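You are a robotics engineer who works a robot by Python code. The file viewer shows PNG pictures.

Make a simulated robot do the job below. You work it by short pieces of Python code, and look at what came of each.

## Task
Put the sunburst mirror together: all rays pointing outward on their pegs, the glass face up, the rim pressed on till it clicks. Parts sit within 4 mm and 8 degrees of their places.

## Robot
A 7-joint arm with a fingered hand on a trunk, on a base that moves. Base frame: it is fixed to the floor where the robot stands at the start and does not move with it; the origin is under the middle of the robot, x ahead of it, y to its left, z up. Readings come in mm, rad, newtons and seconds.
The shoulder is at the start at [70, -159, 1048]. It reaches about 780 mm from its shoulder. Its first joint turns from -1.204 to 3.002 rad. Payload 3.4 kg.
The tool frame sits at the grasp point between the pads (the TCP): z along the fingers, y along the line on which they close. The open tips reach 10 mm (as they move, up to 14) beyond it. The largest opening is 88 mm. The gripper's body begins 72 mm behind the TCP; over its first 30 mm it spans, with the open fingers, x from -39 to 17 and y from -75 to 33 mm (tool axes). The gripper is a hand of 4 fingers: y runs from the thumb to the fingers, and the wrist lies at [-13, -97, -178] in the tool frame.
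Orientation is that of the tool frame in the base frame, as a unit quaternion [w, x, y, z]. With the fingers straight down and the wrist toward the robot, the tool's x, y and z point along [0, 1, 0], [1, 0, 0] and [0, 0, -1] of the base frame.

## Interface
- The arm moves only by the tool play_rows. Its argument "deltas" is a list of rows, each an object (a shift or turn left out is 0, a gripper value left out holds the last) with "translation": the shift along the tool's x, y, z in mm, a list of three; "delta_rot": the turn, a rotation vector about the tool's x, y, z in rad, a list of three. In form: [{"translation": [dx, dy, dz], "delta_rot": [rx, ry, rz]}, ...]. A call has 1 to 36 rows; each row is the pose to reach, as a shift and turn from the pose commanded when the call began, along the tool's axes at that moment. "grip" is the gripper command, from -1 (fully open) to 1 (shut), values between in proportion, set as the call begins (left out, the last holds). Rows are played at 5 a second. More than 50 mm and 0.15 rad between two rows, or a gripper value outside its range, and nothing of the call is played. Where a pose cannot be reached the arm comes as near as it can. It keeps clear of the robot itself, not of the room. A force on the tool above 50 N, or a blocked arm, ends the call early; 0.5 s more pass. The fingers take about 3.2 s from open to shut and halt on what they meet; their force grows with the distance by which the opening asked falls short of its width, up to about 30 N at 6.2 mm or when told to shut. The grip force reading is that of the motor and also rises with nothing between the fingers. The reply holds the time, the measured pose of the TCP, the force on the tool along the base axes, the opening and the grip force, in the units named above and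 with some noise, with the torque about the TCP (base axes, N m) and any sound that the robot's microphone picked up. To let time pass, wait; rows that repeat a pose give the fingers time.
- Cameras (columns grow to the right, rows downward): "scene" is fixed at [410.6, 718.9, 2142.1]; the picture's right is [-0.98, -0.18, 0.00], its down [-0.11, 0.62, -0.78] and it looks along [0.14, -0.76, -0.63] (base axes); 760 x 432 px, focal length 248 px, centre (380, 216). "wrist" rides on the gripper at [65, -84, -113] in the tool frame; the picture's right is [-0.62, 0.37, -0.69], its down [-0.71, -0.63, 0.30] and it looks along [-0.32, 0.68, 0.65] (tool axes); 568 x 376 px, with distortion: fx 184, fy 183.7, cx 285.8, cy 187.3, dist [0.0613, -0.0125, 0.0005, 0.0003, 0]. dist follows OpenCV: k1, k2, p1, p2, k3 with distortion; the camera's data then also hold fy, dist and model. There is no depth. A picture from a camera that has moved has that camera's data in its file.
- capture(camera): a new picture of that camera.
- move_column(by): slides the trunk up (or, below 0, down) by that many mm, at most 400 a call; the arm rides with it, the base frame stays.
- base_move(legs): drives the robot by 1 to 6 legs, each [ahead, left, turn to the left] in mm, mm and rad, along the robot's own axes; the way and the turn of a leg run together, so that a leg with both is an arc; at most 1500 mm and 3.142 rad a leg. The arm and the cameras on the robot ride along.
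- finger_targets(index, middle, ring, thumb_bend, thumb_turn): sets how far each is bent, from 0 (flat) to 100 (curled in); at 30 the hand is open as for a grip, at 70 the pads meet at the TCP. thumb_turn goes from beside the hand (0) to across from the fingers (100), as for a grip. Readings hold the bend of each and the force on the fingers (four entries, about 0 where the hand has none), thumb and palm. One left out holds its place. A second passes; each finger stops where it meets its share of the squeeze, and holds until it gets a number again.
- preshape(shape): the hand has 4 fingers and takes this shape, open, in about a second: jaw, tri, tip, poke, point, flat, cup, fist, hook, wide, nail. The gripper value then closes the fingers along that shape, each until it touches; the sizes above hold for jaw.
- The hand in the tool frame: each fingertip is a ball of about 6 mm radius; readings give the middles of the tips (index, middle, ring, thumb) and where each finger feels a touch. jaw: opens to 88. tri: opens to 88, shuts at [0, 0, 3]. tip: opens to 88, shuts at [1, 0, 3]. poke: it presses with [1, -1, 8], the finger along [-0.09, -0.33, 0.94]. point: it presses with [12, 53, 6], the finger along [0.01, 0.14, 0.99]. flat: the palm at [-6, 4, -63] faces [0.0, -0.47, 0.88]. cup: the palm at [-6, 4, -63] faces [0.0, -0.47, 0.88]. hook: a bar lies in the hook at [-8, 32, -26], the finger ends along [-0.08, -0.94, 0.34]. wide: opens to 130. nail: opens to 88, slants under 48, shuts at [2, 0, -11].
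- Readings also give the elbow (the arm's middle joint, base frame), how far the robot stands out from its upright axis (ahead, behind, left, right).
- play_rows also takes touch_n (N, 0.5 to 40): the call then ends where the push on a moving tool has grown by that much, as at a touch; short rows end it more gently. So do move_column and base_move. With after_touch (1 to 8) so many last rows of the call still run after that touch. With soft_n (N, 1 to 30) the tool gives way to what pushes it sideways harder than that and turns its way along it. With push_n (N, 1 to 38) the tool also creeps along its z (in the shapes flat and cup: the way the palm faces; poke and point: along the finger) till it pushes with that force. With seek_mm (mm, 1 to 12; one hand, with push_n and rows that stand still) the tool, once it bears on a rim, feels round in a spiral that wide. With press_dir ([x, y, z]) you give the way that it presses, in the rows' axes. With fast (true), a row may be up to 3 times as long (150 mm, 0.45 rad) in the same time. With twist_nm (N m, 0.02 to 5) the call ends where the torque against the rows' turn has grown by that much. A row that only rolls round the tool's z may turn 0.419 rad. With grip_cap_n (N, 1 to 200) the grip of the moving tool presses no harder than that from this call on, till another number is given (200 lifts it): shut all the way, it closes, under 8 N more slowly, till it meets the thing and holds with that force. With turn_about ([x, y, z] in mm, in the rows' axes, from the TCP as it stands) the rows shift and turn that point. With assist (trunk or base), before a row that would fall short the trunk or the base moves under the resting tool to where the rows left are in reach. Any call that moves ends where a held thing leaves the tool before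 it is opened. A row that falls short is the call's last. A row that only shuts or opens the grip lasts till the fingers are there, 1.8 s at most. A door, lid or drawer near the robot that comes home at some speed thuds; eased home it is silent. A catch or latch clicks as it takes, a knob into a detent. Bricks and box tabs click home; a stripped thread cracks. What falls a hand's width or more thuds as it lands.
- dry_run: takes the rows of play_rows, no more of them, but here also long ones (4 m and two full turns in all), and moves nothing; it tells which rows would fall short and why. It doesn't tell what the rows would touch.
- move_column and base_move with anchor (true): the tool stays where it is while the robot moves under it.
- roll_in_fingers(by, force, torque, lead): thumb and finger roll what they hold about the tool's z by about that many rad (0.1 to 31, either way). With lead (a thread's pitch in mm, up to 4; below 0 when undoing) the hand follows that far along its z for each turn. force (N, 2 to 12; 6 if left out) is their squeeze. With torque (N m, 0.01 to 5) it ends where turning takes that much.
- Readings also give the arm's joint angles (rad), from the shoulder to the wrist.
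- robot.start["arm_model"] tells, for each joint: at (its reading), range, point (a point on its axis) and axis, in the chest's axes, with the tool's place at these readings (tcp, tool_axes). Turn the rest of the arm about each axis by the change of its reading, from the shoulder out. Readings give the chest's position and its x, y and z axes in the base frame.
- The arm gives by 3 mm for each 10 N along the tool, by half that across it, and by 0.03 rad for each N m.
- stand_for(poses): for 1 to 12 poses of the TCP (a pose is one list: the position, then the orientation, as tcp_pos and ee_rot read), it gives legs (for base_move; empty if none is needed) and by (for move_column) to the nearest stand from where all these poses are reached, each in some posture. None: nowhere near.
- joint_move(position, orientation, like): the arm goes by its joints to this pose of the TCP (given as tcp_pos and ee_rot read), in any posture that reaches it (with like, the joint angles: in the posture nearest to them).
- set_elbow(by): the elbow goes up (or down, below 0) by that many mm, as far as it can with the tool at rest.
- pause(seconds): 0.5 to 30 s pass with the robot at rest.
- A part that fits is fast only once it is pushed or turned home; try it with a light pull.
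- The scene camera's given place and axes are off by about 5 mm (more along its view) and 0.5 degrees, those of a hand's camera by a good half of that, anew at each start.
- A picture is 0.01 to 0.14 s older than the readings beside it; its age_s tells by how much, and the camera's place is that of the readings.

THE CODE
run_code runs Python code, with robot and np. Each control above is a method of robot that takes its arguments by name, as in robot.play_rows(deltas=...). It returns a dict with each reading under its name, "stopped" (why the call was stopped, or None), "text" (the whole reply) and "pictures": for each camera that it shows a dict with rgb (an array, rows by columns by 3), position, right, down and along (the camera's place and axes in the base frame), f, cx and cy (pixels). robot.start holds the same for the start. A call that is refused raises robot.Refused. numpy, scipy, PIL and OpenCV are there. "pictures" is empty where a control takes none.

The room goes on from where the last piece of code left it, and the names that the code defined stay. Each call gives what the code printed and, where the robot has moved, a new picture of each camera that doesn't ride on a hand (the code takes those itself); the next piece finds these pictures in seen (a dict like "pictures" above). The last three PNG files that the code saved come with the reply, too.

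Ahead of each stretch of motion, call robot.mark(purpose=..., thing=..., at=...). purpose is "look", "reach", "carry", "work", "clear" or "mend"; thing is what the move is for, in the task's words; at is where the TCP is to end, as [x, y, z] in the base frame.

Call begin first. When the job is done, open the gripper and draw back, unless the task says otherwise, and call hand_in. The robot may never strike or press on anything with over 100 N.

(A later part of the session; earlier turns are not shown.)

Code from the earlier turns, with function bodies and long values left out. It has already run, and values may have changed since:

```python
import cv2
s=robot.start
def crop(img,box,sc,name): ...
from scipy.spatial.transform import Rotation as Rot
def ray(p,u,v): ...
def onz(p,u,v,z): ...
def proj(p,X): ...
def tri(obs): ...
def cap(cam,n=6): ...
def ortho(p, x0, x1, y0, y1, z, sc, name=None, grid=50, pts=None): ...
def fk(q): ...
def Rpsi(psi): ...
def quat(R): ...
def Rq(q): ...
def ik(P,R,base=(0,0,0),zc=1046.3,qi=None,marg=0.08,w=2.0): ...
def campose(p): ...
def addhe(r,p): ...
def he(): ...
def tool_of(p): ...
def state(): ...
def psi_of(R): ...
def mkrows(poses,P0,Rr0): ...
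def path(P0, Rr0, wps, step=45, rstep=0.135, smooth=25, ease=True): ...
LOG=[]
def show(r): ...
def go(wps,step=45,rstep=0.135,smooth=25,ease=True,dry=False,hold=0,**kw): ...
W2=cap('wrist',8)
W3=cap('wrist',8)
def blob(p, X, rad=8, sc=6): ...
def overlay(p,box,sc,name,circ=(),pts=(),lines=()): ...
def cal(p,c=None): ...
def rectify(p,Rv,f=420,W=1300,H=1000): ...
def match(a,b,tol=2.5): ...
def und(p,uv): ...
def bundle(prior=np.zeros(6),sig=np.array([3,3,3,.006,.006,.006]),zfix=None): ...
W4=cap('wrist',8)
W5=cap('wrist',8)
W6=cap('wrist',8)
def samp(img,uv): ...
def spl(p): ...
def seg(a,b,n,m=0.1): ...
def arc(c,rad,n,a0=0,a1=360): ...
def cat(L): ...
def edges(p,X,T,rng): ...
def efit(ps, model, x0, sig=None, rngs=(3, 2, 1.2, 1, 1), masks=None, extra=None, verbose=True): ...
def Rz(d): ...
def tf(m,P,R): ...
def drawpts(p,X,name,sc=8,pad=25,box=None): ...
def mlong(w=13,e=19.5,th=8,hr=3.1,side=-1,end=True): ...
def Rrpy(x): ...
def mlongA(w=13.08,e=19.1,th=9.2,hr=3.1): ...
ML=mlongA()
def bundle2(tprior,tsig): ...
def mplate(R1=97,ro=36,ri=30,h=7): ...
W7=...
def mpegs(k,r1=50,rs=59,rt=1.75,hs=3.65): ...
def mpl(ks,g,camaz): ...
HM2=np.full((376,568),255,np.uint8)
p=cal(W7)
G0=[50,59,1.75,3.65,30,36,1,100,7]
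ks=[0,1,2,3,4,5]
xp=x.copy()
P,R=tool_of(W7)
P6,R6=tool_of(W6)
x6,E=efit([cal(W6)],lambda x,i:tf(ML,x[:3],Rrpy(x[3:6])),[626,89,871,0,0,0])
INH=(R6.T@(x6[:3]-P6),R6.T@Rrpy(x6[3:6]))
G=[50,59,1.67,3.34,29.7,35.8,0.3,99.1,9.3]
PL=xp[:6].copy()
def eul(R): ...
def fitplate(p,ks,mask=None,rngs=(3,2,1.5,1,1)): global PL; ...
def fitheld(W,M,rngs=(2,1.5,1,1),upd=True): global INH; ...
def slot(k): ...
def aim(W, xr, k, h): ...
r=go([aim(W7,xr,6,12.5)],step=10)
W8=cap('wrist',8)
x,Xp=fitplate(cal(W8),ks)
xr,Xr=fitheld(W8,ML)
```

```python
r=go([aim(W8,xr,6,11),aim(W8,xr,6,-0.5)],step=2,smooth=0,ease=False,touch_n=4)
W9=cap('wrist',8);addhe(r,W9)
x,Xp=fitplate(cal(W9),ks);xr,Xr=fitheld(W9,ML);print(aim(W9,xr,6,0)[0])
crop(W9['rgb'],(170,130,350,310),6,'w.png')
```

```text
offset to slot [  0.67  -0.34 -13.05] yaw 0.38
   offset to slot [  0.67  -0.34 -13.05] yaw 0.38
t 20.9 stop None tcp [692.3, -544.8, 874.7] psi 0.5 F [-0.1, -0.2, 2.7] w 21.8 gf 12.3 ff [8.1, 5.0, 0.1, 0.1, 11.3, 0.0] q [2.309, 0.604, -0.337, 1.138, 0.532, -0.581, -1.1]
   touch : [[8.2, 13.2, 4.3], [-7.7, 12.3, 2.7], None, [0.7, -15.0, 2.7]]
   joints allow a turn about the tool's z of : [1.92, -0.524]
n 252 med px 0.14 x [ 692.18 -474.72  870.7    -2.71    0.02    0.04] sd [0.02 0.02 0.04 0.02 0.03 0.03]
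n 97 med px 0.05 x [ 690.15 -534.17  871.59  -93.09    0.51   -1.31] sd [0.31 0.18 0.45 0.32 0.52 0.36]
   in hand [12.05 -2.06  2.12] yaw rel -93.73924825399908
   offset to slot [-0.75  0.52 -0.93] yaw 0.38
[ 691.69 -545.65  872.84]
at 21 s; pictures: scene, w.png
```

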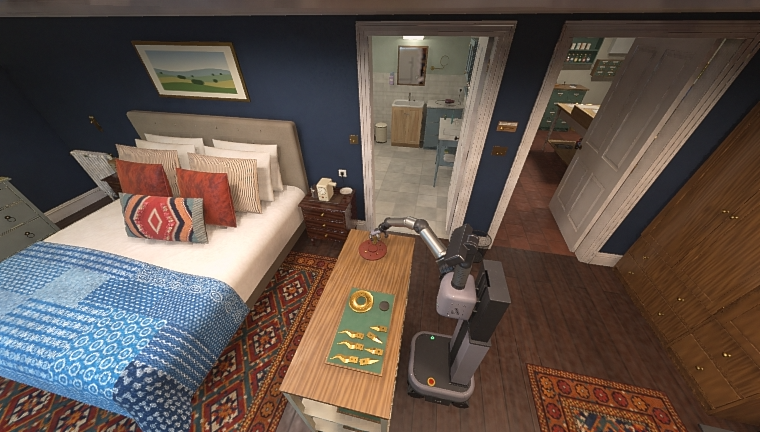

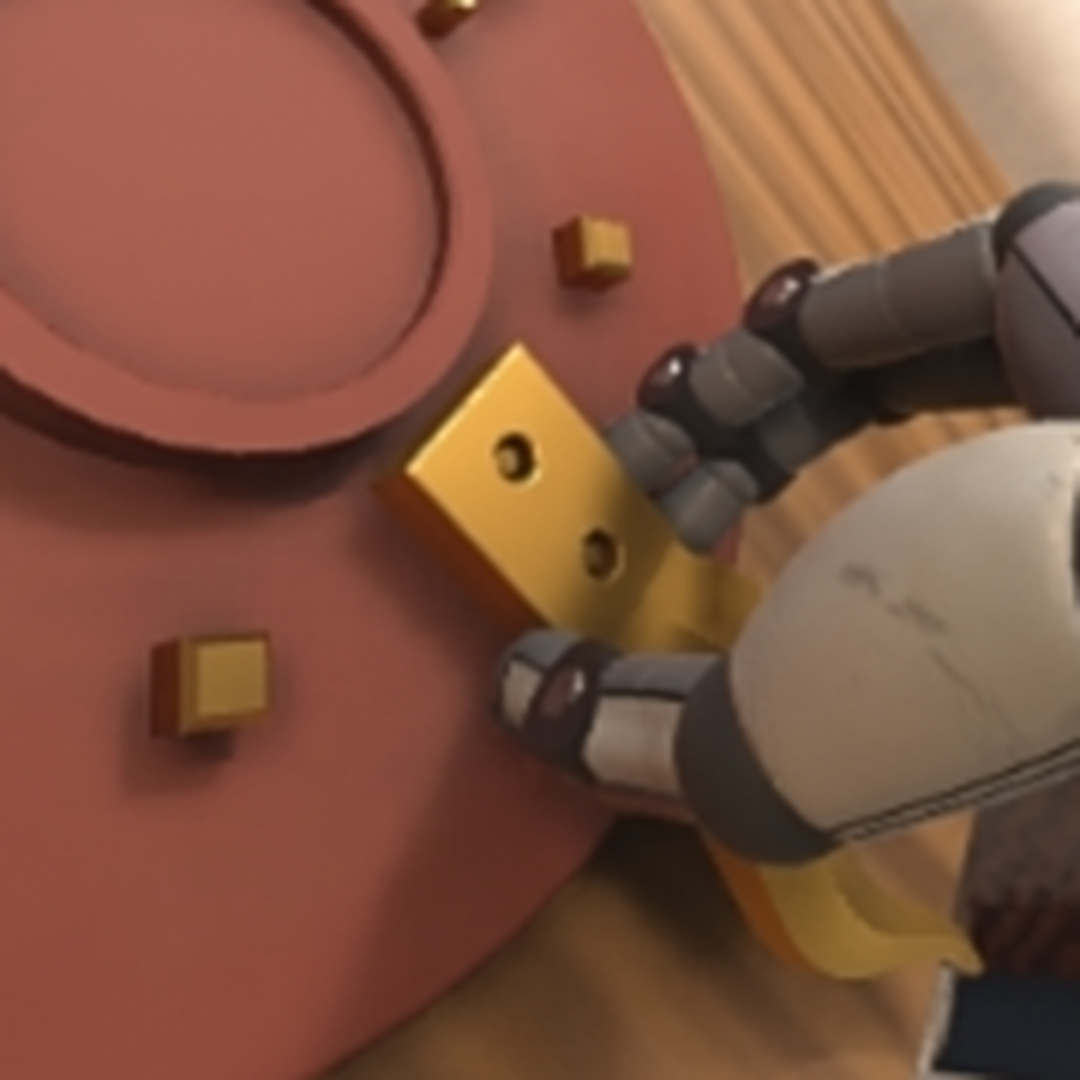

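```python
# places of the remaining rays from the earlier pictures
def mshort(w=13.08,e=19.1,hs=5.1,full=True):
    c=[(-hs,-hs,0),(hs,-hs,0),(hs,hs,0),(-hs,hs,0)]
    return cat([seg((-e,-w,0),(17,-w,0),20,.04),seg((-e,w,0),(17,w,0),20,.04),seg((-e,-w,0),(-e,w,0),16)]+[seg(c[i],c[(i+1)%4],7,.2) for i in range(4)])
MLT=cat([seg((-19.1,-13.08,0),(17,-13.08,0),20,.04),seg((-19.1,13.08,0),(17,13.08,0),20,.04),seg((-19.1,-13.08,0),(-19.1,13.08,0),16),arc((-9,0,0),3.1,16),arc((9,0,0),3.1,16)])
RAYS={}
for k,g,M in [('L2',(627.7,141.5,-2),MLT),('L3',(617.3,194.5,-2.7),MLT),('L4',(629.2,257.4,2.2),MLT),('S1',(516.7,84.7,0),mshort()),('S2',(574,130.3,160),mshort()),('S3',(518.4,200.9,-3),mshort()),('S4',(579.9,257.2,193),mshort())]:
    x,E=efit([cal(W2)],lambda x,i:tf(M,np.r_[x[:2],870],Rz(x[2])),g,rngs=(2,1.5,1,1));RAYS[k]=x
for W in (W3,W4,W5):
    x,E=efit([cal(W)],lambda x,i:tf(mshort(13.08,x[4],x[5]),x[:3],Rz(x[3])),[516.7,84.7,870,0,19.1,5.1])
robot.mark(purpose='clear',thing='first long ray',at=[692,-545,915])
r=robot.play_rows(deltas=[{'translation':[0,0,0]}],grip=0.1);show(r)
W10=cap('wrist',8);crop(W10['rgb'],(170,130,350,310),6,'w.png')
x,Xp=fitplate(cal(W10),ks);xr,Xr=fitheld(W10,ML,upd=False);aim(W10,xr,6,0)
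```

```text
n 88 med px 0.05 x [627.07 140.94  -3.97] sd [0.11 0.11 0.59]
n 87 med px 0.10 x [616.82 194.18  -3.22] sd [0.1  0.13 0.65]
n 79 med px 0.10 x [628.82 256.84   0.56] sd [0.13 0.17 0.83]
n 84 med px 0.10 x [516.22  84.53   0.98] sd [0.06 0.08 0.37]
n 84 med px 0.10 x [573.35 130.11 160.57] sd [0.09 0.11 0.53]
n 74 med px 0.14 x [518.02 200.4   -3.85] sd [0.07 0.15 0.59]
n 75 med px 0.22 x [579.28 256.53 198.77] sd [0.23 0.18 1.04]
n 84 med px 0.05 x [516.19  85.49 867.84   1.15  19.11   5.11] sd [0.14 0.19 0.35 0.15 0.07 0.03]
n 84 med px 0.05 x [516.06  85.28 868.51   1.18  19.16   5.14] sd [0.15 0.18 0.29 0.15 0.07 0.03]
n 84 med px 0.05 x [516.61  85.79 869.12   1.13  19.16   5.11] sd [0.14 0.18 0.26 0.14 0.07 0.03]
t 22.5 stop None tcp [692.4, -545.4, 873.5] psi 0.5 F [0.4, -0.5, 2.6] w 38.1 gf 0.1 ff [3.1, 0.1, 0.0, 0.1, 3.0, 0.1] q [2.309, 0.606, -0.335, 1.138, 0.532, -0.579, -1.101]
   mean force : [-0.64, 0.21, 2.85]
   touch : [[11.2, 28.1, 10.1], None, None, [0.7, -15.1, 2.0]]
   joints allow a turn about the tool's z of : [1.92, -0.524]
n 249 med px 0.10 x [ 691.99 -474.24  870.59   -2.71   -0.01    0.01] sd [0.02 0.02 0.04 0.02 0.03 0.03]
n 98 med px 0.05 x [ 690.01 -533.47  871.02  -91.86   -0.18   -0.85] sd [0.33 0.18 0.48 0.33 0.52 0.39]
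   in hand [12.36 -2.58  2.45] yaw rel -92.50673599635377
   offset to slot [-0.81  0.3  -0.43] yaw -0.86
at 23 s; pictures: scene, w.png
```

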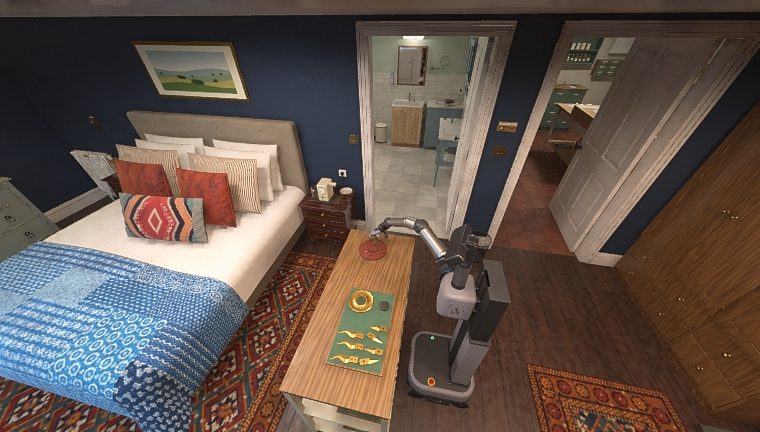

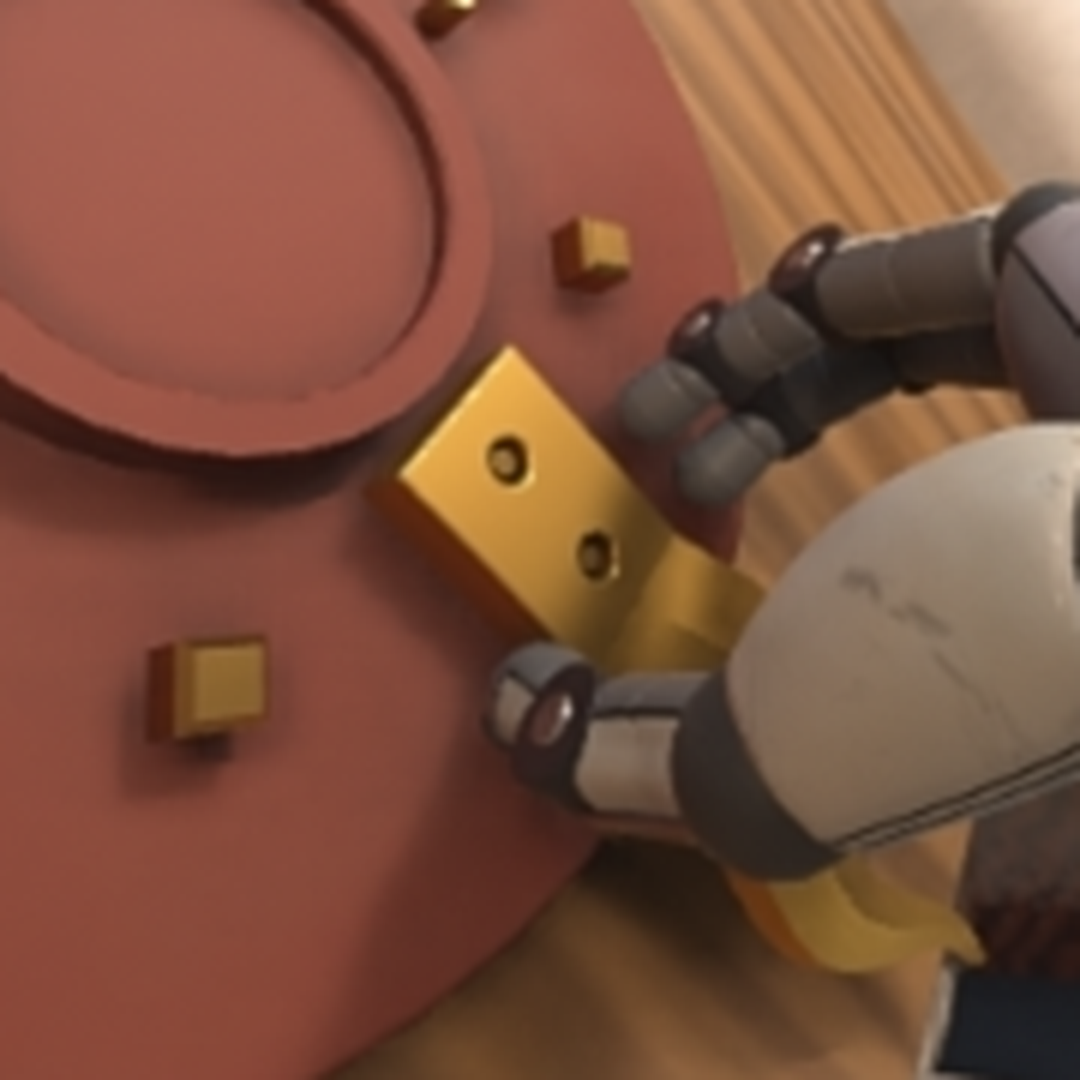

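```python
print(r['text'])
```

```text
t: 22.5
tcp_pos: [692.4, -545.4, 873.5]
ee_rot: [0.001, 0.704, 0.71, -0.002]
wrist_force: [0.4, -0.5, 2.6]
mean force: [-0.64, 0.21, 2.85]
ft_torque: [0.06, -0.07, 0.0]
width: 38.1
grasp_force: 0.1
shape: tri
bend: [51.0, 53.0, 97.0, 55.0, 100.0]
finger forces: [3.1, 0.1, 0.0, 0.1, 3.0, 0.1]
fingertips: [[7.1, 24.9, 2.2], [-6.7, 24.3, 3.3], [-21.2, -5.9, -49.7], [1.2, -20.5, 2.0]]
touch: [[11.2, 28.1, 10.1], -, -, [0.7, -15.1, 2.0]]
joint angles: [2.309, 0.606, -0.335, 1.138, 0.532, -0.579, -1.101]
elbow: [380.8, -402.1, 1180.2]
joints allow a turn about the tool's z of: [1.92, -0.524]
trunk travel left (down, up): [-671.0, 169.0]
robot x, y, heading: [124.7, -79.9, 0.002]
stands out: [623.0, 253.0, 262.0, 533.0]
chest position: [125.6, -79.9, 1047.2]
chest axes: [[1.0, 0.0001, -0.0007], [-0.0001, 1.0, 0.0015], [0.0007, -0.0015, 1.0]]
at 23 s; pictures: none, as the robot has not moved
```

```python
def go(wps,step=45,rstep=0.135,smooth=25,ease=True,dry=False,hold=0,up=(),check=True,**kw):
    P0,Rr0=state()
    pre=[(P0+[0,0,h],Rr0) for h in up]
    ps=pre+(path(*(pre[-1] if pre else (P0,Rr0)),wps,step,rstep,smooth,ease) if wps else []);ps+=[ps[-1]]*hold
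    rows=mkrows(ps,P0,Rr0)
    if dry or check:
        d=robot.dry_run(deltas=rows)
        if dry: print(len(rows),d['text']);return d
        if 'every row is in reach' not in d['text']: raise RuntimeError(d['text'])
    r=robot.play_rows(deltas=rows,**kw);LOG.append(r);show(r)
    return r
def show(r):
    print('t',r.get('t'),'stop',r['stopped'],'tcp',r['tcp_pos'],'psi %.1f'%psi_of(Rq(r['ee_rot'])),'F',r['wrist_force'],'w',r['width'],'gf',r['grasp_force'],'ff',r['finger forces'],'\n   q',r['joint angles'],'tips',r['fingertips'])
    for k in r:
        if k not in s and not k.startswith('stopped in') and not k.startswith('joints allow'): print('  ',k,':',r[k])
r=go([],up=(1.5,3,5,9,14));
W11=cap('wrist',8);addhe(r,W11);crop(W11['rgb'],(170,130,350,310),6,'w.png')
```

```text
t 24.0 stop None tcp [691.8, -544.6, 885.3] psi 0.6 F [-0.3, 0.0, -0.7] w 39.8 gf 0.0 ff [0.0, 0.1, 0.0, 0.0, 0.0, 0.0] 
   q [2.334, 0.593, -0.354, 1.138, 0.525, -0.602, -1.084] tips [[8.1, 26.2, 4.2], [-7.1, 26.3, 3.6], [-21.0, -6.6, -47.4], [-0.4, -27.1, 3.1]]
at 24 s; pictures: scene, w.png
```

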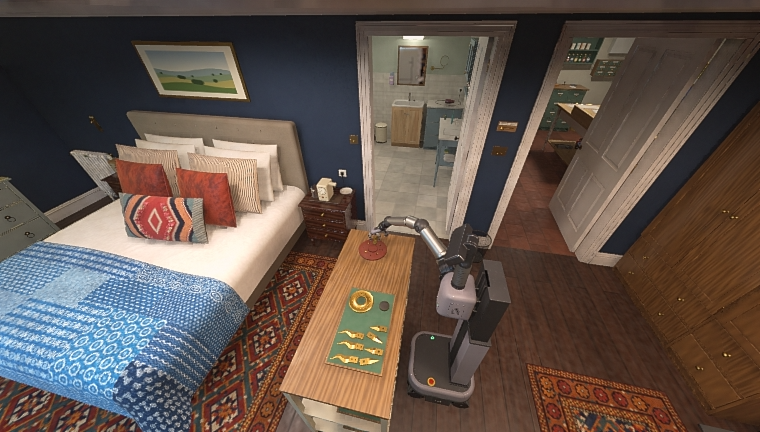

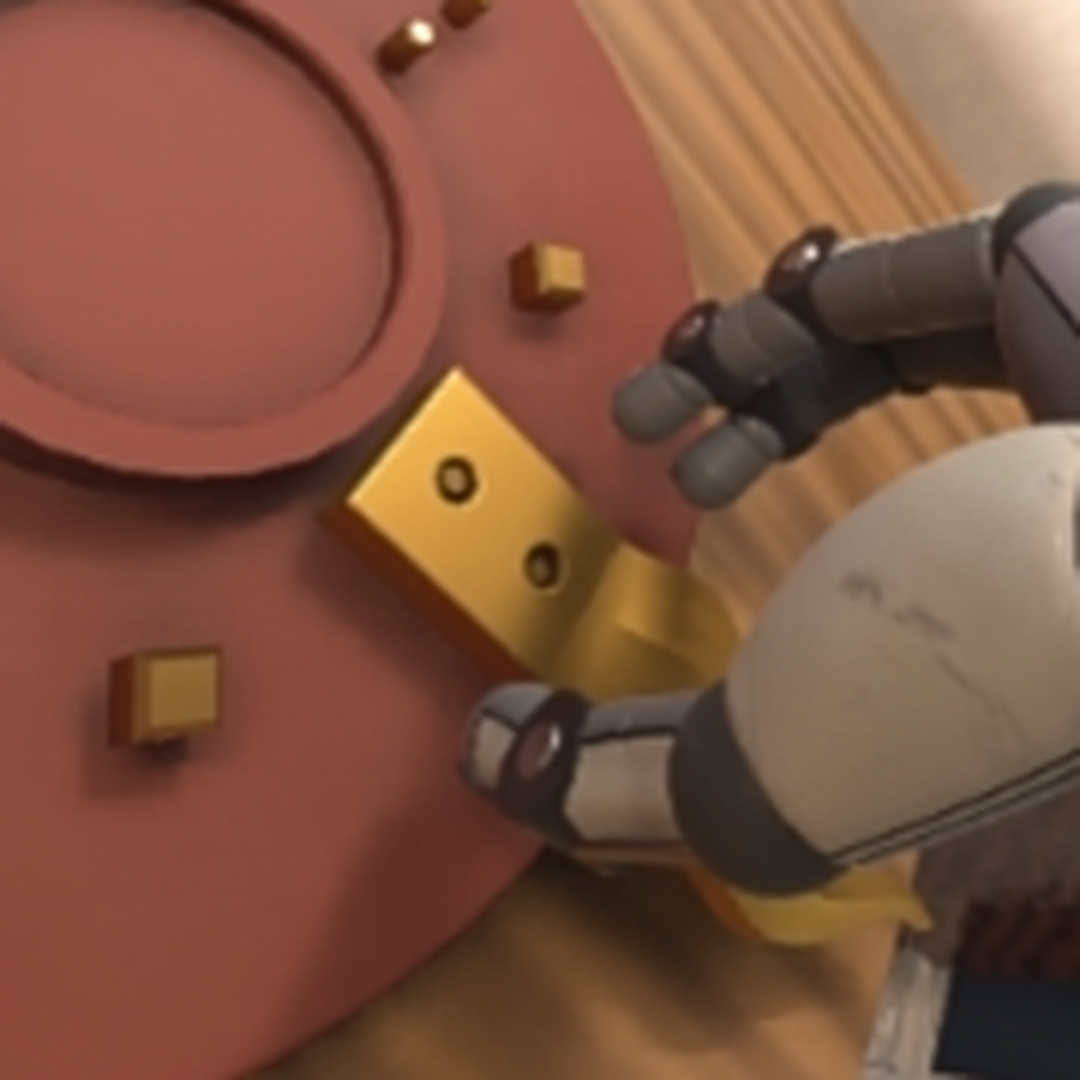

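```python
def dryposes(L):
    P0,Rr0=state();d=robot.dry_run(deltas=mkrows([(np.array(P,float),Rpsi(a)) for P,a in L],P0,Rr0));print(d['text'].split('fingertips')[0])
dryposes([((690,-500,930),5),((640,100,930),85),((638,140,872),89),((638,100,930),85),((630,-200,930),0),((620,-470,930),-90),((620,-470,872),-90)])
dryposes([((690,-500,930),5),((640,100,930),85),((638,140,872),89),((638,100,930),85),((700,-200,930),90),((762,-477,930),90),((762,-477,872),90)])
```

```text
every row is in reach

would fall short: row 6, 7 (row 6: the arm is stretched; short by 160.0 mm and 0.0 rad; no clear posture reaches the last pose from here; it does with the base 200.0 mm ahead and 0.0 to the left; with assist the robot looks for a place from which the rows are in reach)
at 24 s; pictures: scene
```

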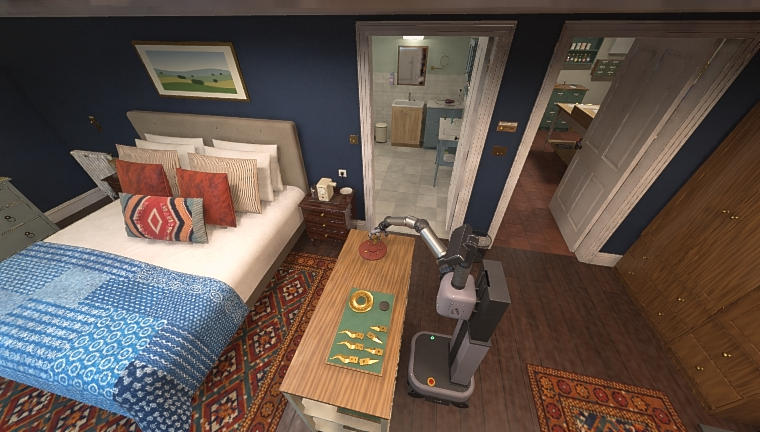

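```python
HM3=np.full((376,568),255,np.uint8)
cv2.fillPoly(HM3,[np.array([[243,248],[256,241],[286,242],[296,218],[282,216],[270,200],[283,178],[350,152],[470,205],[568,205],[568,376],[400,376],[360,270],[305,283],[262,278],[243,262]])],0)
def fitlying(W,k,M=None):
    if M is None: M=MLT if k[0]=='L' else MST
    g=RAYS[k];p=cal(W)
    x,E=efit([p],lambda x,i:tf(M,x[:3],Rz(x[3])),[g[0],g[1],870,g[2]],masks=[HM3],rngs=(3,2.5,1.5,1,1))
    return x,tf(M,x[:3],Rz(x[3]))[0][E[0][2]]
MST=mshort(13.08,19.12,5.12)
robot.mark(purpose='reach',thing='second long ray',at=[638,140,873])
r=go([((692,-535,925),Rpsi(2)),((640,100,925),Rpsi(85)),((636,139,895),Rpsi(88))])
W=cap('wrist',8);addhe(r,W)
xl,X=fitlying(W,'L2');drawpts(cal(W),X,'a.png',6,60);print(tool_of(W)[0])
```

```text
t 28.7 stop None tcp [634.3, 137.2, 893.9] psi 87.9 F [0.1, 0.4, 0.4] w 39.8 gf 0.2 ff [0.0, 0.0, 0.0, 0.0, 0.0, 0.0] 
   q [2.135, -0.309, 0.595, 1.016, 0.267, -0.787, -1.178] tips [[8.1, 26.2, 4.2], [-7.1, 26.3, 3.6], [-21.0, -6.6, -47.4], [-0.4, -27.1, 3.1]]
n 86 med px 0.05 x [626.56 141.78 869.86  -3.69] sd [0.13 0.2  0.35 0.2 ]
[632.55 139.63 894.28]
at 29 s; pictures: scene, a.png
```

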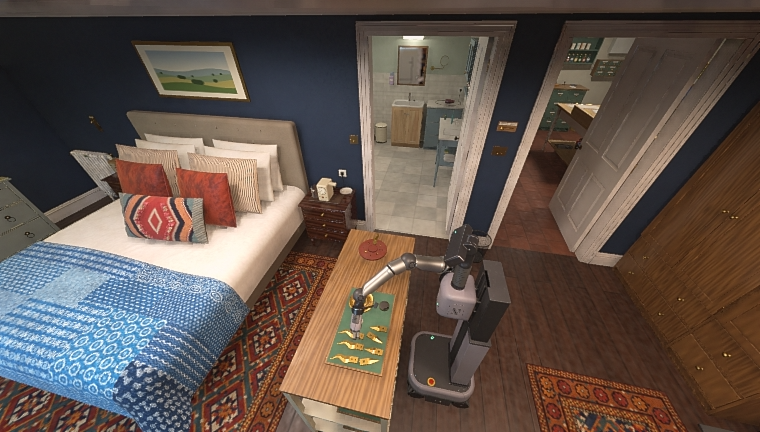

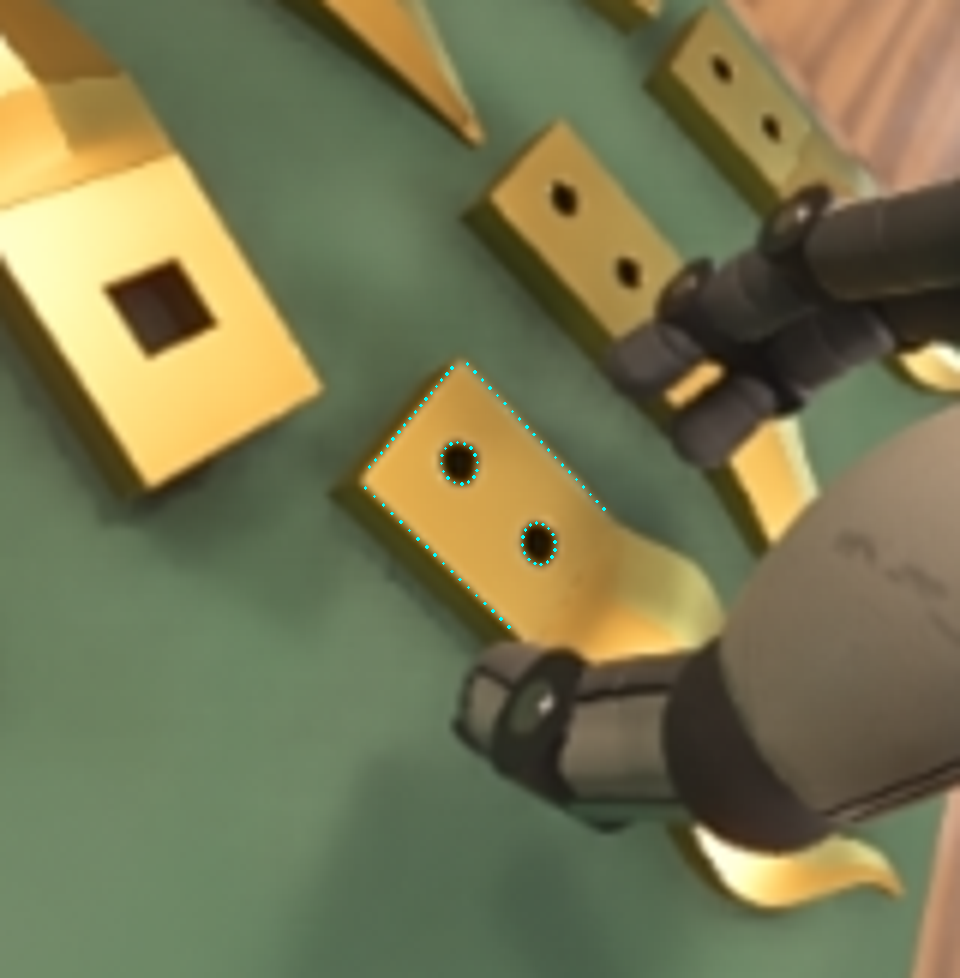

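```python
def grasp(xl,M,typ='A',along=9.5,dz=2.4,cap_n=12):
    global INH,W
    Rg=Rpsi(xl[3]+(90.5 if typ=='A' else -89.5));Pg=xl[:3]+Rz(xl[3])@[along,0,dz]
    r=go([(Pg+[0,0,12],Rg),(Pg,Rg)],step=5,smooth=4,touch_n=3)
    r=robot.play_rows(deltas=[{'translation':[0,0,0]}],grip=1,grip_cap_n=cap_n);show(r)
    INH=(Rg.T@(xl[:3]-Pg),Rg.T@Rz(xl[3]))
    W=cap('wrist',8);addhe(r,W)
    xr,Xr=fitheld(W,M,rngs=(4,3,2,1.5,1,1));drawpts(cal(W),Xr,'a.png',7,45)
    return xr
robot.mark(purpose='reach',thing='second long ray',at=[636,141,872])
xr=grasp(xl,ML)
```

```text
t 30.7 stop None tcp [637.3, 140.0, 871.7] psi 86.9 F [0.0, 0.3, 2.2] w 40.0 gf 0.0 ff [1.1, 0.0, 0.1, 0.0, 1.0, 0.0] 
   q [2.068, -0.29, 0.627, 1.016, 0.194, -0.728, -1.164] tips [[6.6, 25.9, 4.2], [-7.1, 26.3, 3.6], [-21.0, -6.6, -47.4], [0.2, -26.8, 1.3]]
   touch : [[11.3, 28.3, 10.2], None, None, [2.6, -29.6, 10.4]]
t 32.5 stop None tcp [637.7, 139.6, 871.8] psi 86.9 F [0.2, -0.8, 1.9] w 20.2 gf 12.2 ff [9.5, 4.8, 0.0, 0.1, 11.5, 0.1] 
   q [2.068, -0.29, 0.627, 1.016, 0.194, -0.728, -1.164] tips [[8.3, 14.2, 4.2], [-8.9, 15.5, 3.2], [-20.8, -6.2, -50.6], [-1.1, -19.0, 2.0]]
   mean force : [0.09, 0.13, 2.58]
   touch : [[8.3, 11.7, 4.6], [-9.5, 10.2, 2.8], None, [0.9, -15.7, 2.0]]
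n 74 med px 0.09 x [637.52 154.99 845.74  -0.66   1.21   4.04] sd [0.24 0.37 0.64 0.42 0.56 0.99]
   in hand [ 0.92 15.67 26.87] yaw rel -87.6075373388907
at 32 s; pictures: scene, a.png
```

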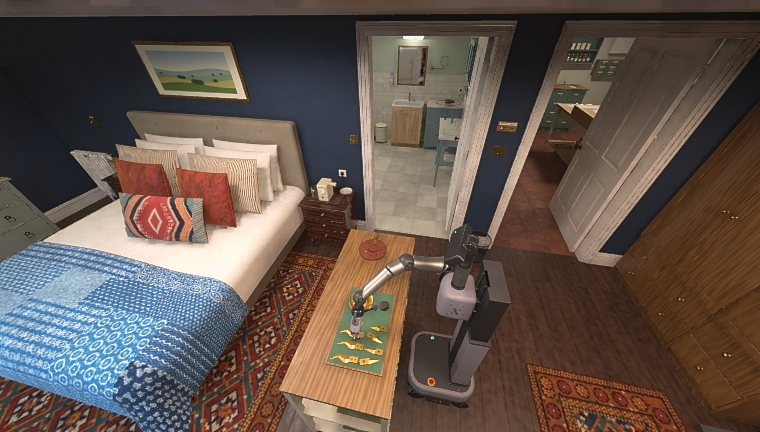

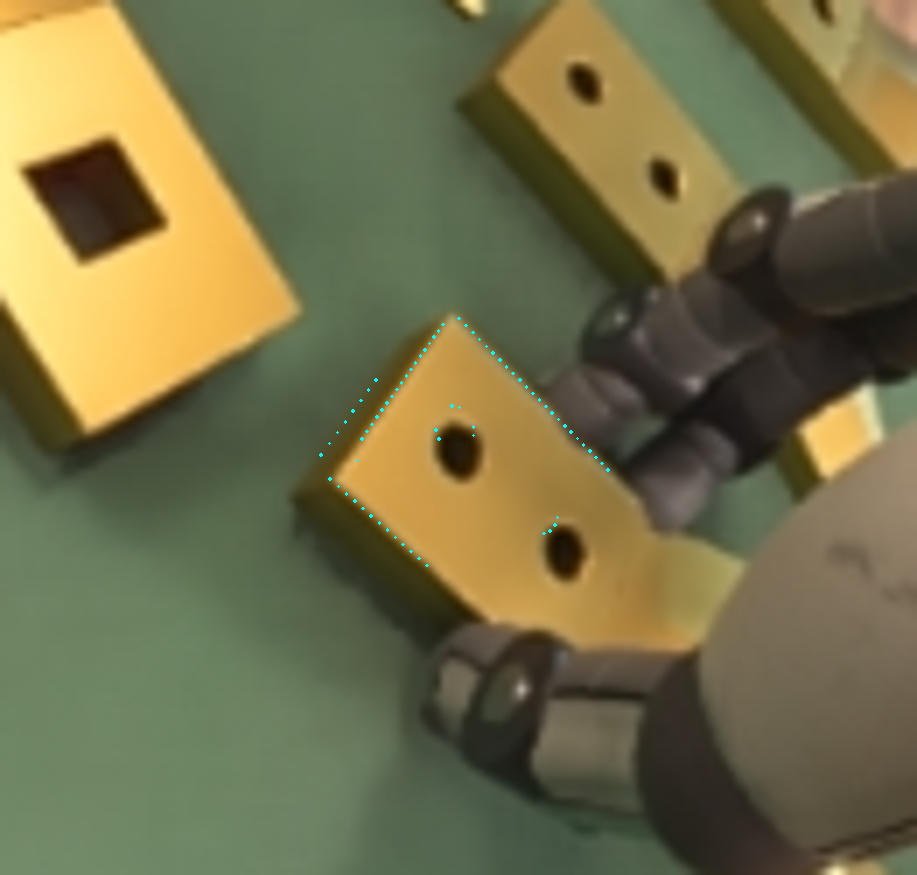

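```python
def escore(p,X,T,mask=None):
    uv=proj(p,X);t=proj(p,X+.1*T)-uv;t/=np.linalg.norm(t,axis=1)[:,None];n=np.stack([-t[:,1],t[:,0]],1);im=spl(p)
    g=np.linalg.norm(samp(im,uv+.8*n)-samp(im,uv-.8*n),axis=-1)
    if mask is not None: g=g*(mask[np.clip(uv[:,1].round().astype(int),0,375),np.clip(uv[:,0].round().astype(int),0,567)]>0)
    return np.sqrt(g).mean()
def coarse(p,M,x,rad=5,yaws=(-4,-2,0,2,4),mask=None):
    best=None
    for dx in np.arange(-rad,rad+.1,1):
        for dy in np.arange(-rad,rad+.1,1):
            for a in yaws:
                y=x+[dx,dy,0,a,0,0];sc=escore(p,*tf(M,y[:3],Rrpy(y[3:6])),mask)
                if best is None or sc>best[0]: best=(sc,y)
    return best[1]
def fitheld(W,M,rngs=(1.5,1.2,1,1),upd=True,rad=0):
    global INH
    P,R=tool_of(W);p=cal(W);x0=np.r_[P+R@INH[0],eul(R@INH[1])]
    if rad: x0=coarse(p,M,x0,rad)
    x,E=efit([p],lambda x,i:tf(M,x[:3],Rrpy(x[3:6])),x0,rngs=rngs)
    print('   in hand',R.T@(x[:3]-P),'yaw rel %.1f'%((x[3]-psi_of(R)+180)%360-180))
    if upd: INH=(R.T@(x[:3]-P),R.T@Rrpy(x[3:6]))
    return x,tf(M,x[:3],Rrpy(x[3:6]))[0][E[0][2]]
def fitlying(W,k,M=None):
    if M is None: M=MLT if k[0]=='L' else MST
    g=RAYS[k];p=cal(W);x0=coarse(p,M,np.array([g[0],g[1],870,g[2],0,0]),6,mask=HM3)
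    x,E=efit([p],lambda x,i:tf(M,x[:3],Rz(x[3])),x0[:4],sig=np.array([9,9,.8,9]),masks=[HM3],rngs=(1.5,1.2,1,1))
    return x,tf(M,x[:3],Rz(x[3]))[0][E[0][2]]
def grasp(xl,M,typ='A',along=9.5,dz=3.0,cap_n=12):
    global INH,W
    Rg=Rpsi(xl[3]+(90.5 if typ=='A' else -89.5));Pg=xl[:3]+Rz(xl[3])@[along,0,dz]
    r=go([(Pg+[0,0,12],Rg),(Pg,Rg)],step=5,smooth=4,touch_n=3)
    r=robot.play_rows(deltas=[{'translation':[0,0,0]}],grip=1,grip_cap_n=cap_n);show(r)
    INH=(Rg.T@(xl[:3]-Pg),Rg.T@Rz(xl[3]))
    W=cap('wrist',8);addhe(r,W)
    xr,Xr=fitheld(W,M,rad=5);drawpts(cal(W),Xr,'a.png',7,45)
    return xr
INH=(np.array([10,-2,2.]),Rpsi(90).T)
xr,Xr=fitheld(W,ML,rad=5);drawpts(cal(W),Xr,'a.png',7,45)
```

```text
n 107 med px 0.09 x [628.64 136.18 870.8   -2.02  -1.01  -0.  ] sd [0.17 0.25 0.38 0.28 0.42 0.36]
   in hand [ 8.61 -3.49  1.68] yaw rel -89.0
at 32 s; pictures: a.png
```

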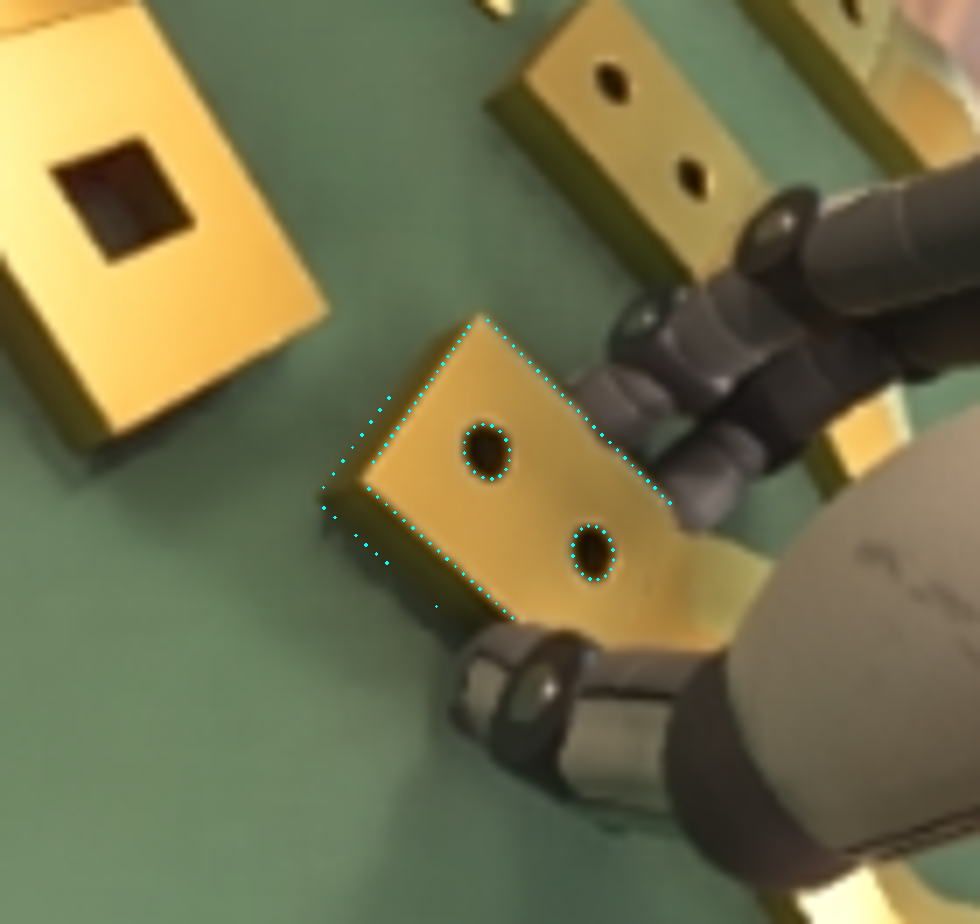

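```python
PLN=np.array([692.1,-474.0,870.8,-2.7,0,0])
def hoverpose(k,h):
    S=PLN[:3]+Rz(PLN[3]+45*k)@[59,0,0];a=PLN[3]+45*k
    rel=eul(Rpsi(0)@INH[1])[0];R=Rpsi(a-rel);return S+[0,0,h]-R@INH[0],R
FREE=[0,1,2,3,4,5,7]
def measure(k,M,rad=0,name='a.png'):
    global W,PL
    W=cap('wrist',8);addhe(LOG[-1],W);p=cal(W)
    ks=[j for j in FREE if j!=k]
    if rad:
        d=p['position']-PLN[:3];az=np.degrees(np.arctan2(d[1],d[0]))-PLN[3]
        PL=coarse(p,mpl(ks,G,az),PLN.copy(),4,(0,),HM2)
    x,Xp=fitplate(p,ks,rngs=(2.5,2,1.5,1,1));xr,Xr=fitheld(W,M,rad=rad and 2);aim(W,xr,k,0)
    drawpts(p,np.vstack([Xp,Xr]),name,4,8)
    return xr
T=hoverpose(4,20);print(T[0],psi_of(T[1]))
robot.mark(purpose='carry',thing='second long ray',at=[round(T[0][0]),round(T[0][1]),873])
P,R=state()
r=go([(P+[0,0,48],R),((635,-170,935),Rpsi(0)),(T[0]+[0,25,30],T[1]@Rz(-6)),T],up=(4,))
xr=measure(4,ML,rad=2)
```

```text
[ 624.34 -474.14  892.48] -93.74031543284293
Traceback (most recent call last):
  File "code31", line 20, in <module>
    r=go([(P+[0,0,48],R),((635,-170,935),Rpsi(0)),(T[0]+[0,25,30],T[1]@Rz(-6)),T],up=(4,))
  File "code26", line 10, in go
    if 'every row is in reach' not in d['text']: raise RuntimeError(d['text'])
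                                                 ^^^^^^^^^^^^^^^^^^^^^^^^^^^^^
RuntimeError: would fall short: row 27 (row 27: joint 6 at its end (1 is at the shoulder); short by 7.0 mm and 2.635 rad; another posture of the arm reaches the last pose; with assist the robot looks for a place from which the rows are in reach)
fingertips at the last pose, as now bent (base frame): [[631.0, -488.0, 888.0], [615.0, -488.0, 889.0], [604.0, -466.0, 943.0], [625.0, -454.0, 890.0]]
at 32 s; pictures: scene
```

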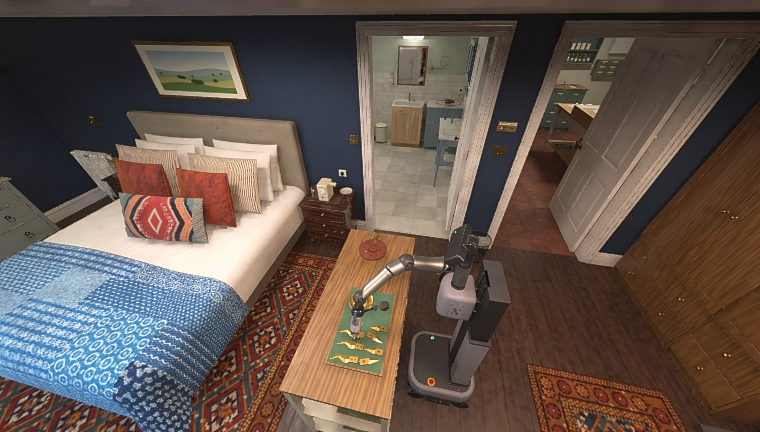

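```python
def mkrows(poses,P0,Rr0):
    rows=[];prev=np.zeros(3)
    for P,R in poses:
        v=Rot.from_matrix(Rr0.T@R).as_rotvec();n=np.linalg.norm(v)
        if n>1e-6:
            v2=v-2*np.pi*v/n
            if np.linalg.norm(v2-prev)<np.linalg.norm(v-prev): v=v2
        prev=v;rows.append({'translation':[float(a) for a in Rr0.T@(P-P0)],'delta_rot':[float(a) for a in v]})
    return rows
r=go([(P+[0,0,48],R),((635,-170,935),Rpsi(0)),(T[0]+[0,25,30],T[1]@Rz(-7)),(T[0],T[1]@Rz(-1.5))],up=(4,))
xr=measure(4,ML,rad=2)
```

```text
t 40.2 stop None tcp [624.9, -472.6, 890.6] psi -92.2 F [0.3, 0.1, -0.5] w 19.6 gf 12.4 ff [6.8, 4.4, 0.0, 0.0, 11.2, 0.1] 
   q [2.33, -0.101, -0.553, 1.585, -0.267, -0.689, 1.503] tips [[6.8, 13.8, 3.4], [-7.2, 14.6, 2.7], [-20.7, -4.3, -54.9], [0.5, -18.6, 2.1]]
   touch : [[7.2, 11.4, 3.9], [-8.0, 10.8, 3.9], None, [1.8, -15.7, 2.3]]
n 229 med px 0.17 x [ 692.34 -473.59  870.5    -2.61   -0.12    0.2 ] sd [0.02 0.02 0.04 0.03 0.04 0.04]
n 114 med px 0.05 x [ 634.   -472.24  888.2   177.51   -0.76   -0.32] sd [0.13 0.19 0.3  0.27 0.4  0.31]
   in hand [ 9.1  -3.06  2.4 ] yaw rel -90.3
   offset to slot [ -0.6    1.33 -17.82] yaw -0.12
at 40 s; pictures: scene, a.png
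```

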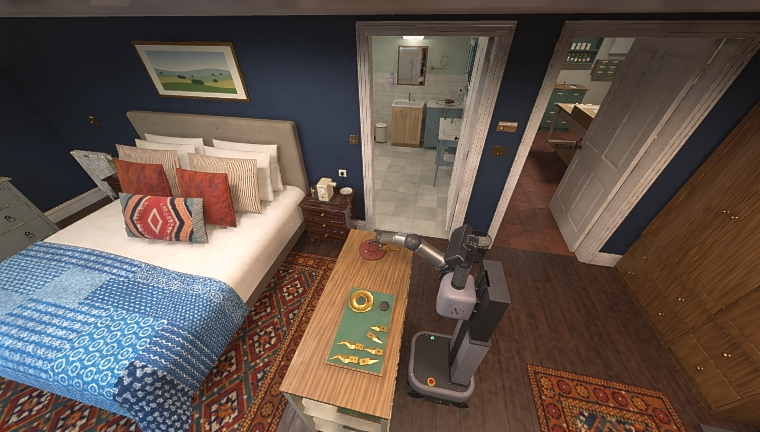

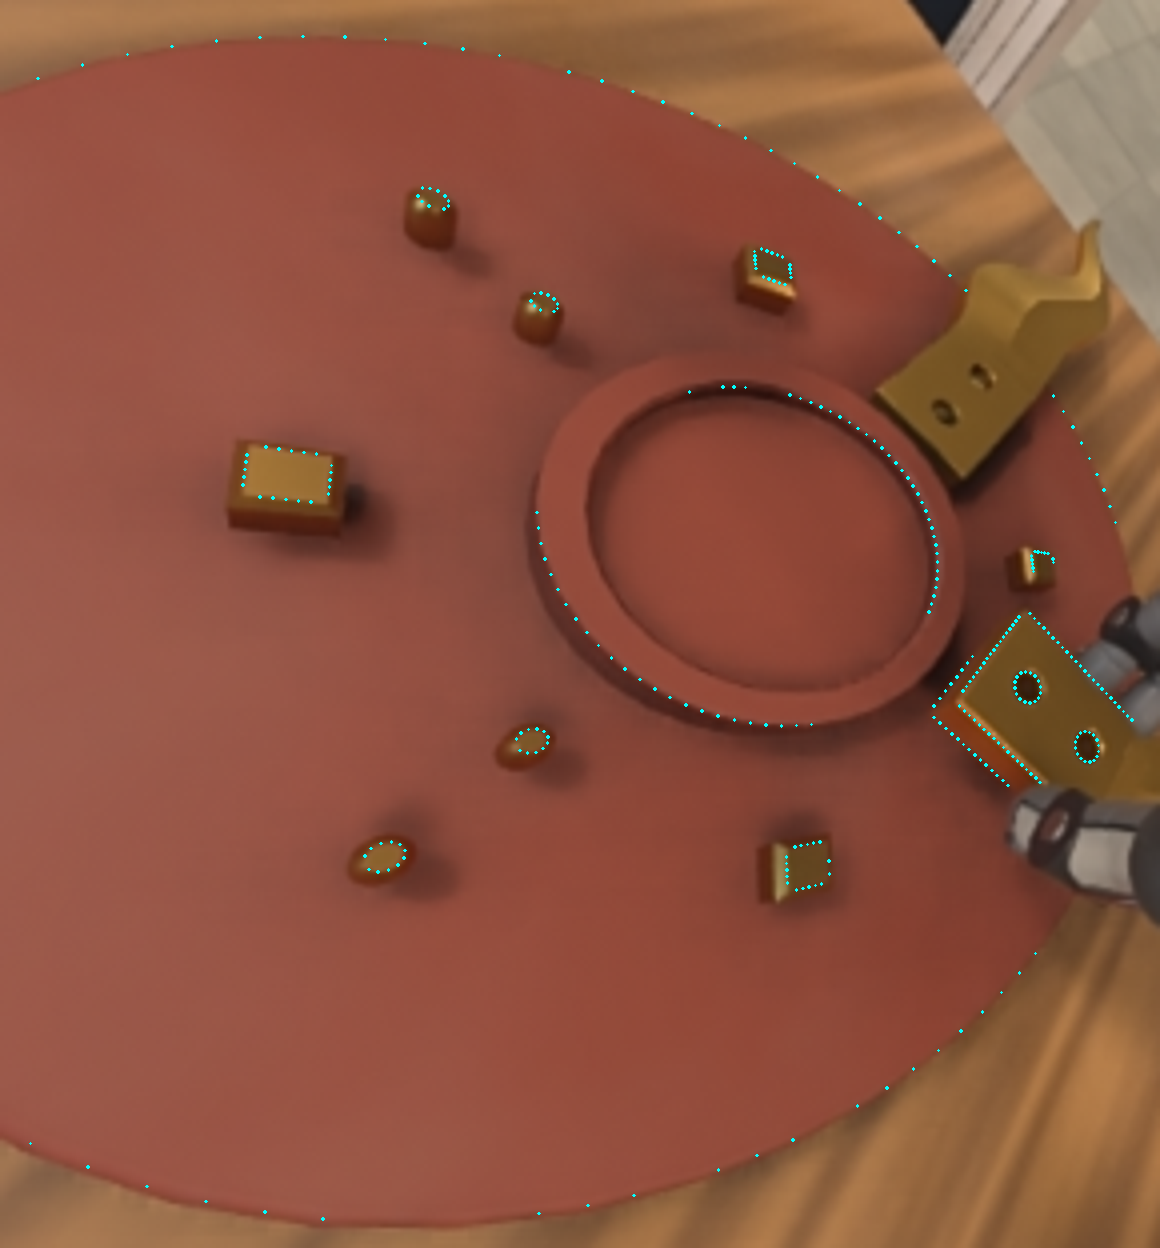

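```python
def insert(k,xr,M,h=0.8):
    a=aim(W,xr,k,12.5);b=(a[0]+[0,0,h-12.5],a[1])
    r=go([a,b],step=2.5,smooth=1,ease=False,touch_n=4)
    xr=measure(k,M);crop(W['rgb'],(170,130,350,310),6,'w.png');return xr
xr=insert(4,xr,ML)
```

```text
offset to slot [ -0.6    1.33 -17.82] yaw -0.12
t 42.0 stop None tcp [622.9, -471.4, 875.3] psi -92.2 F [-0.7, 0.1, 0.0] w 19.6 gf 12.1 ff [6.5, 4.8, 0.1, 0.0, 11.4, 0.0] 
   q [2.302, -0.091, -0.538, 1.592, -0.295, -0.661, 1.548] tips [[6.8, 13.8, 3.4], [-7.2, 14.6, 2.7], [-20.7, -4.3, -54.9], [0.3, -19.4, 1.5]]
   touch : [[6.6, 11.1, 4.0], [-7.5, 11.9, 3.2], None, [-0.1, -15.1, 1.5]]
n 227 med px 0.14 x [ 689.67 -472.49  871.75   -2.73   -0.04    0.07] sd [0.02 0.02 0.04 0.03 0.03 0.04]
n 110 med px 0.09 x [ 630.66 -470.24  873.04  177.9    -0.93    0.14] sd [0.15 0.22 0.35 0.29 0.41 0.34]
   in hand [ 8.59 -2.65  2.95] yaw rel -89.8
   offset to slot [ 0.08  0.56 -1.33] yaw -0.63
at 42 s; pictures: scene, a.png, w.png
```

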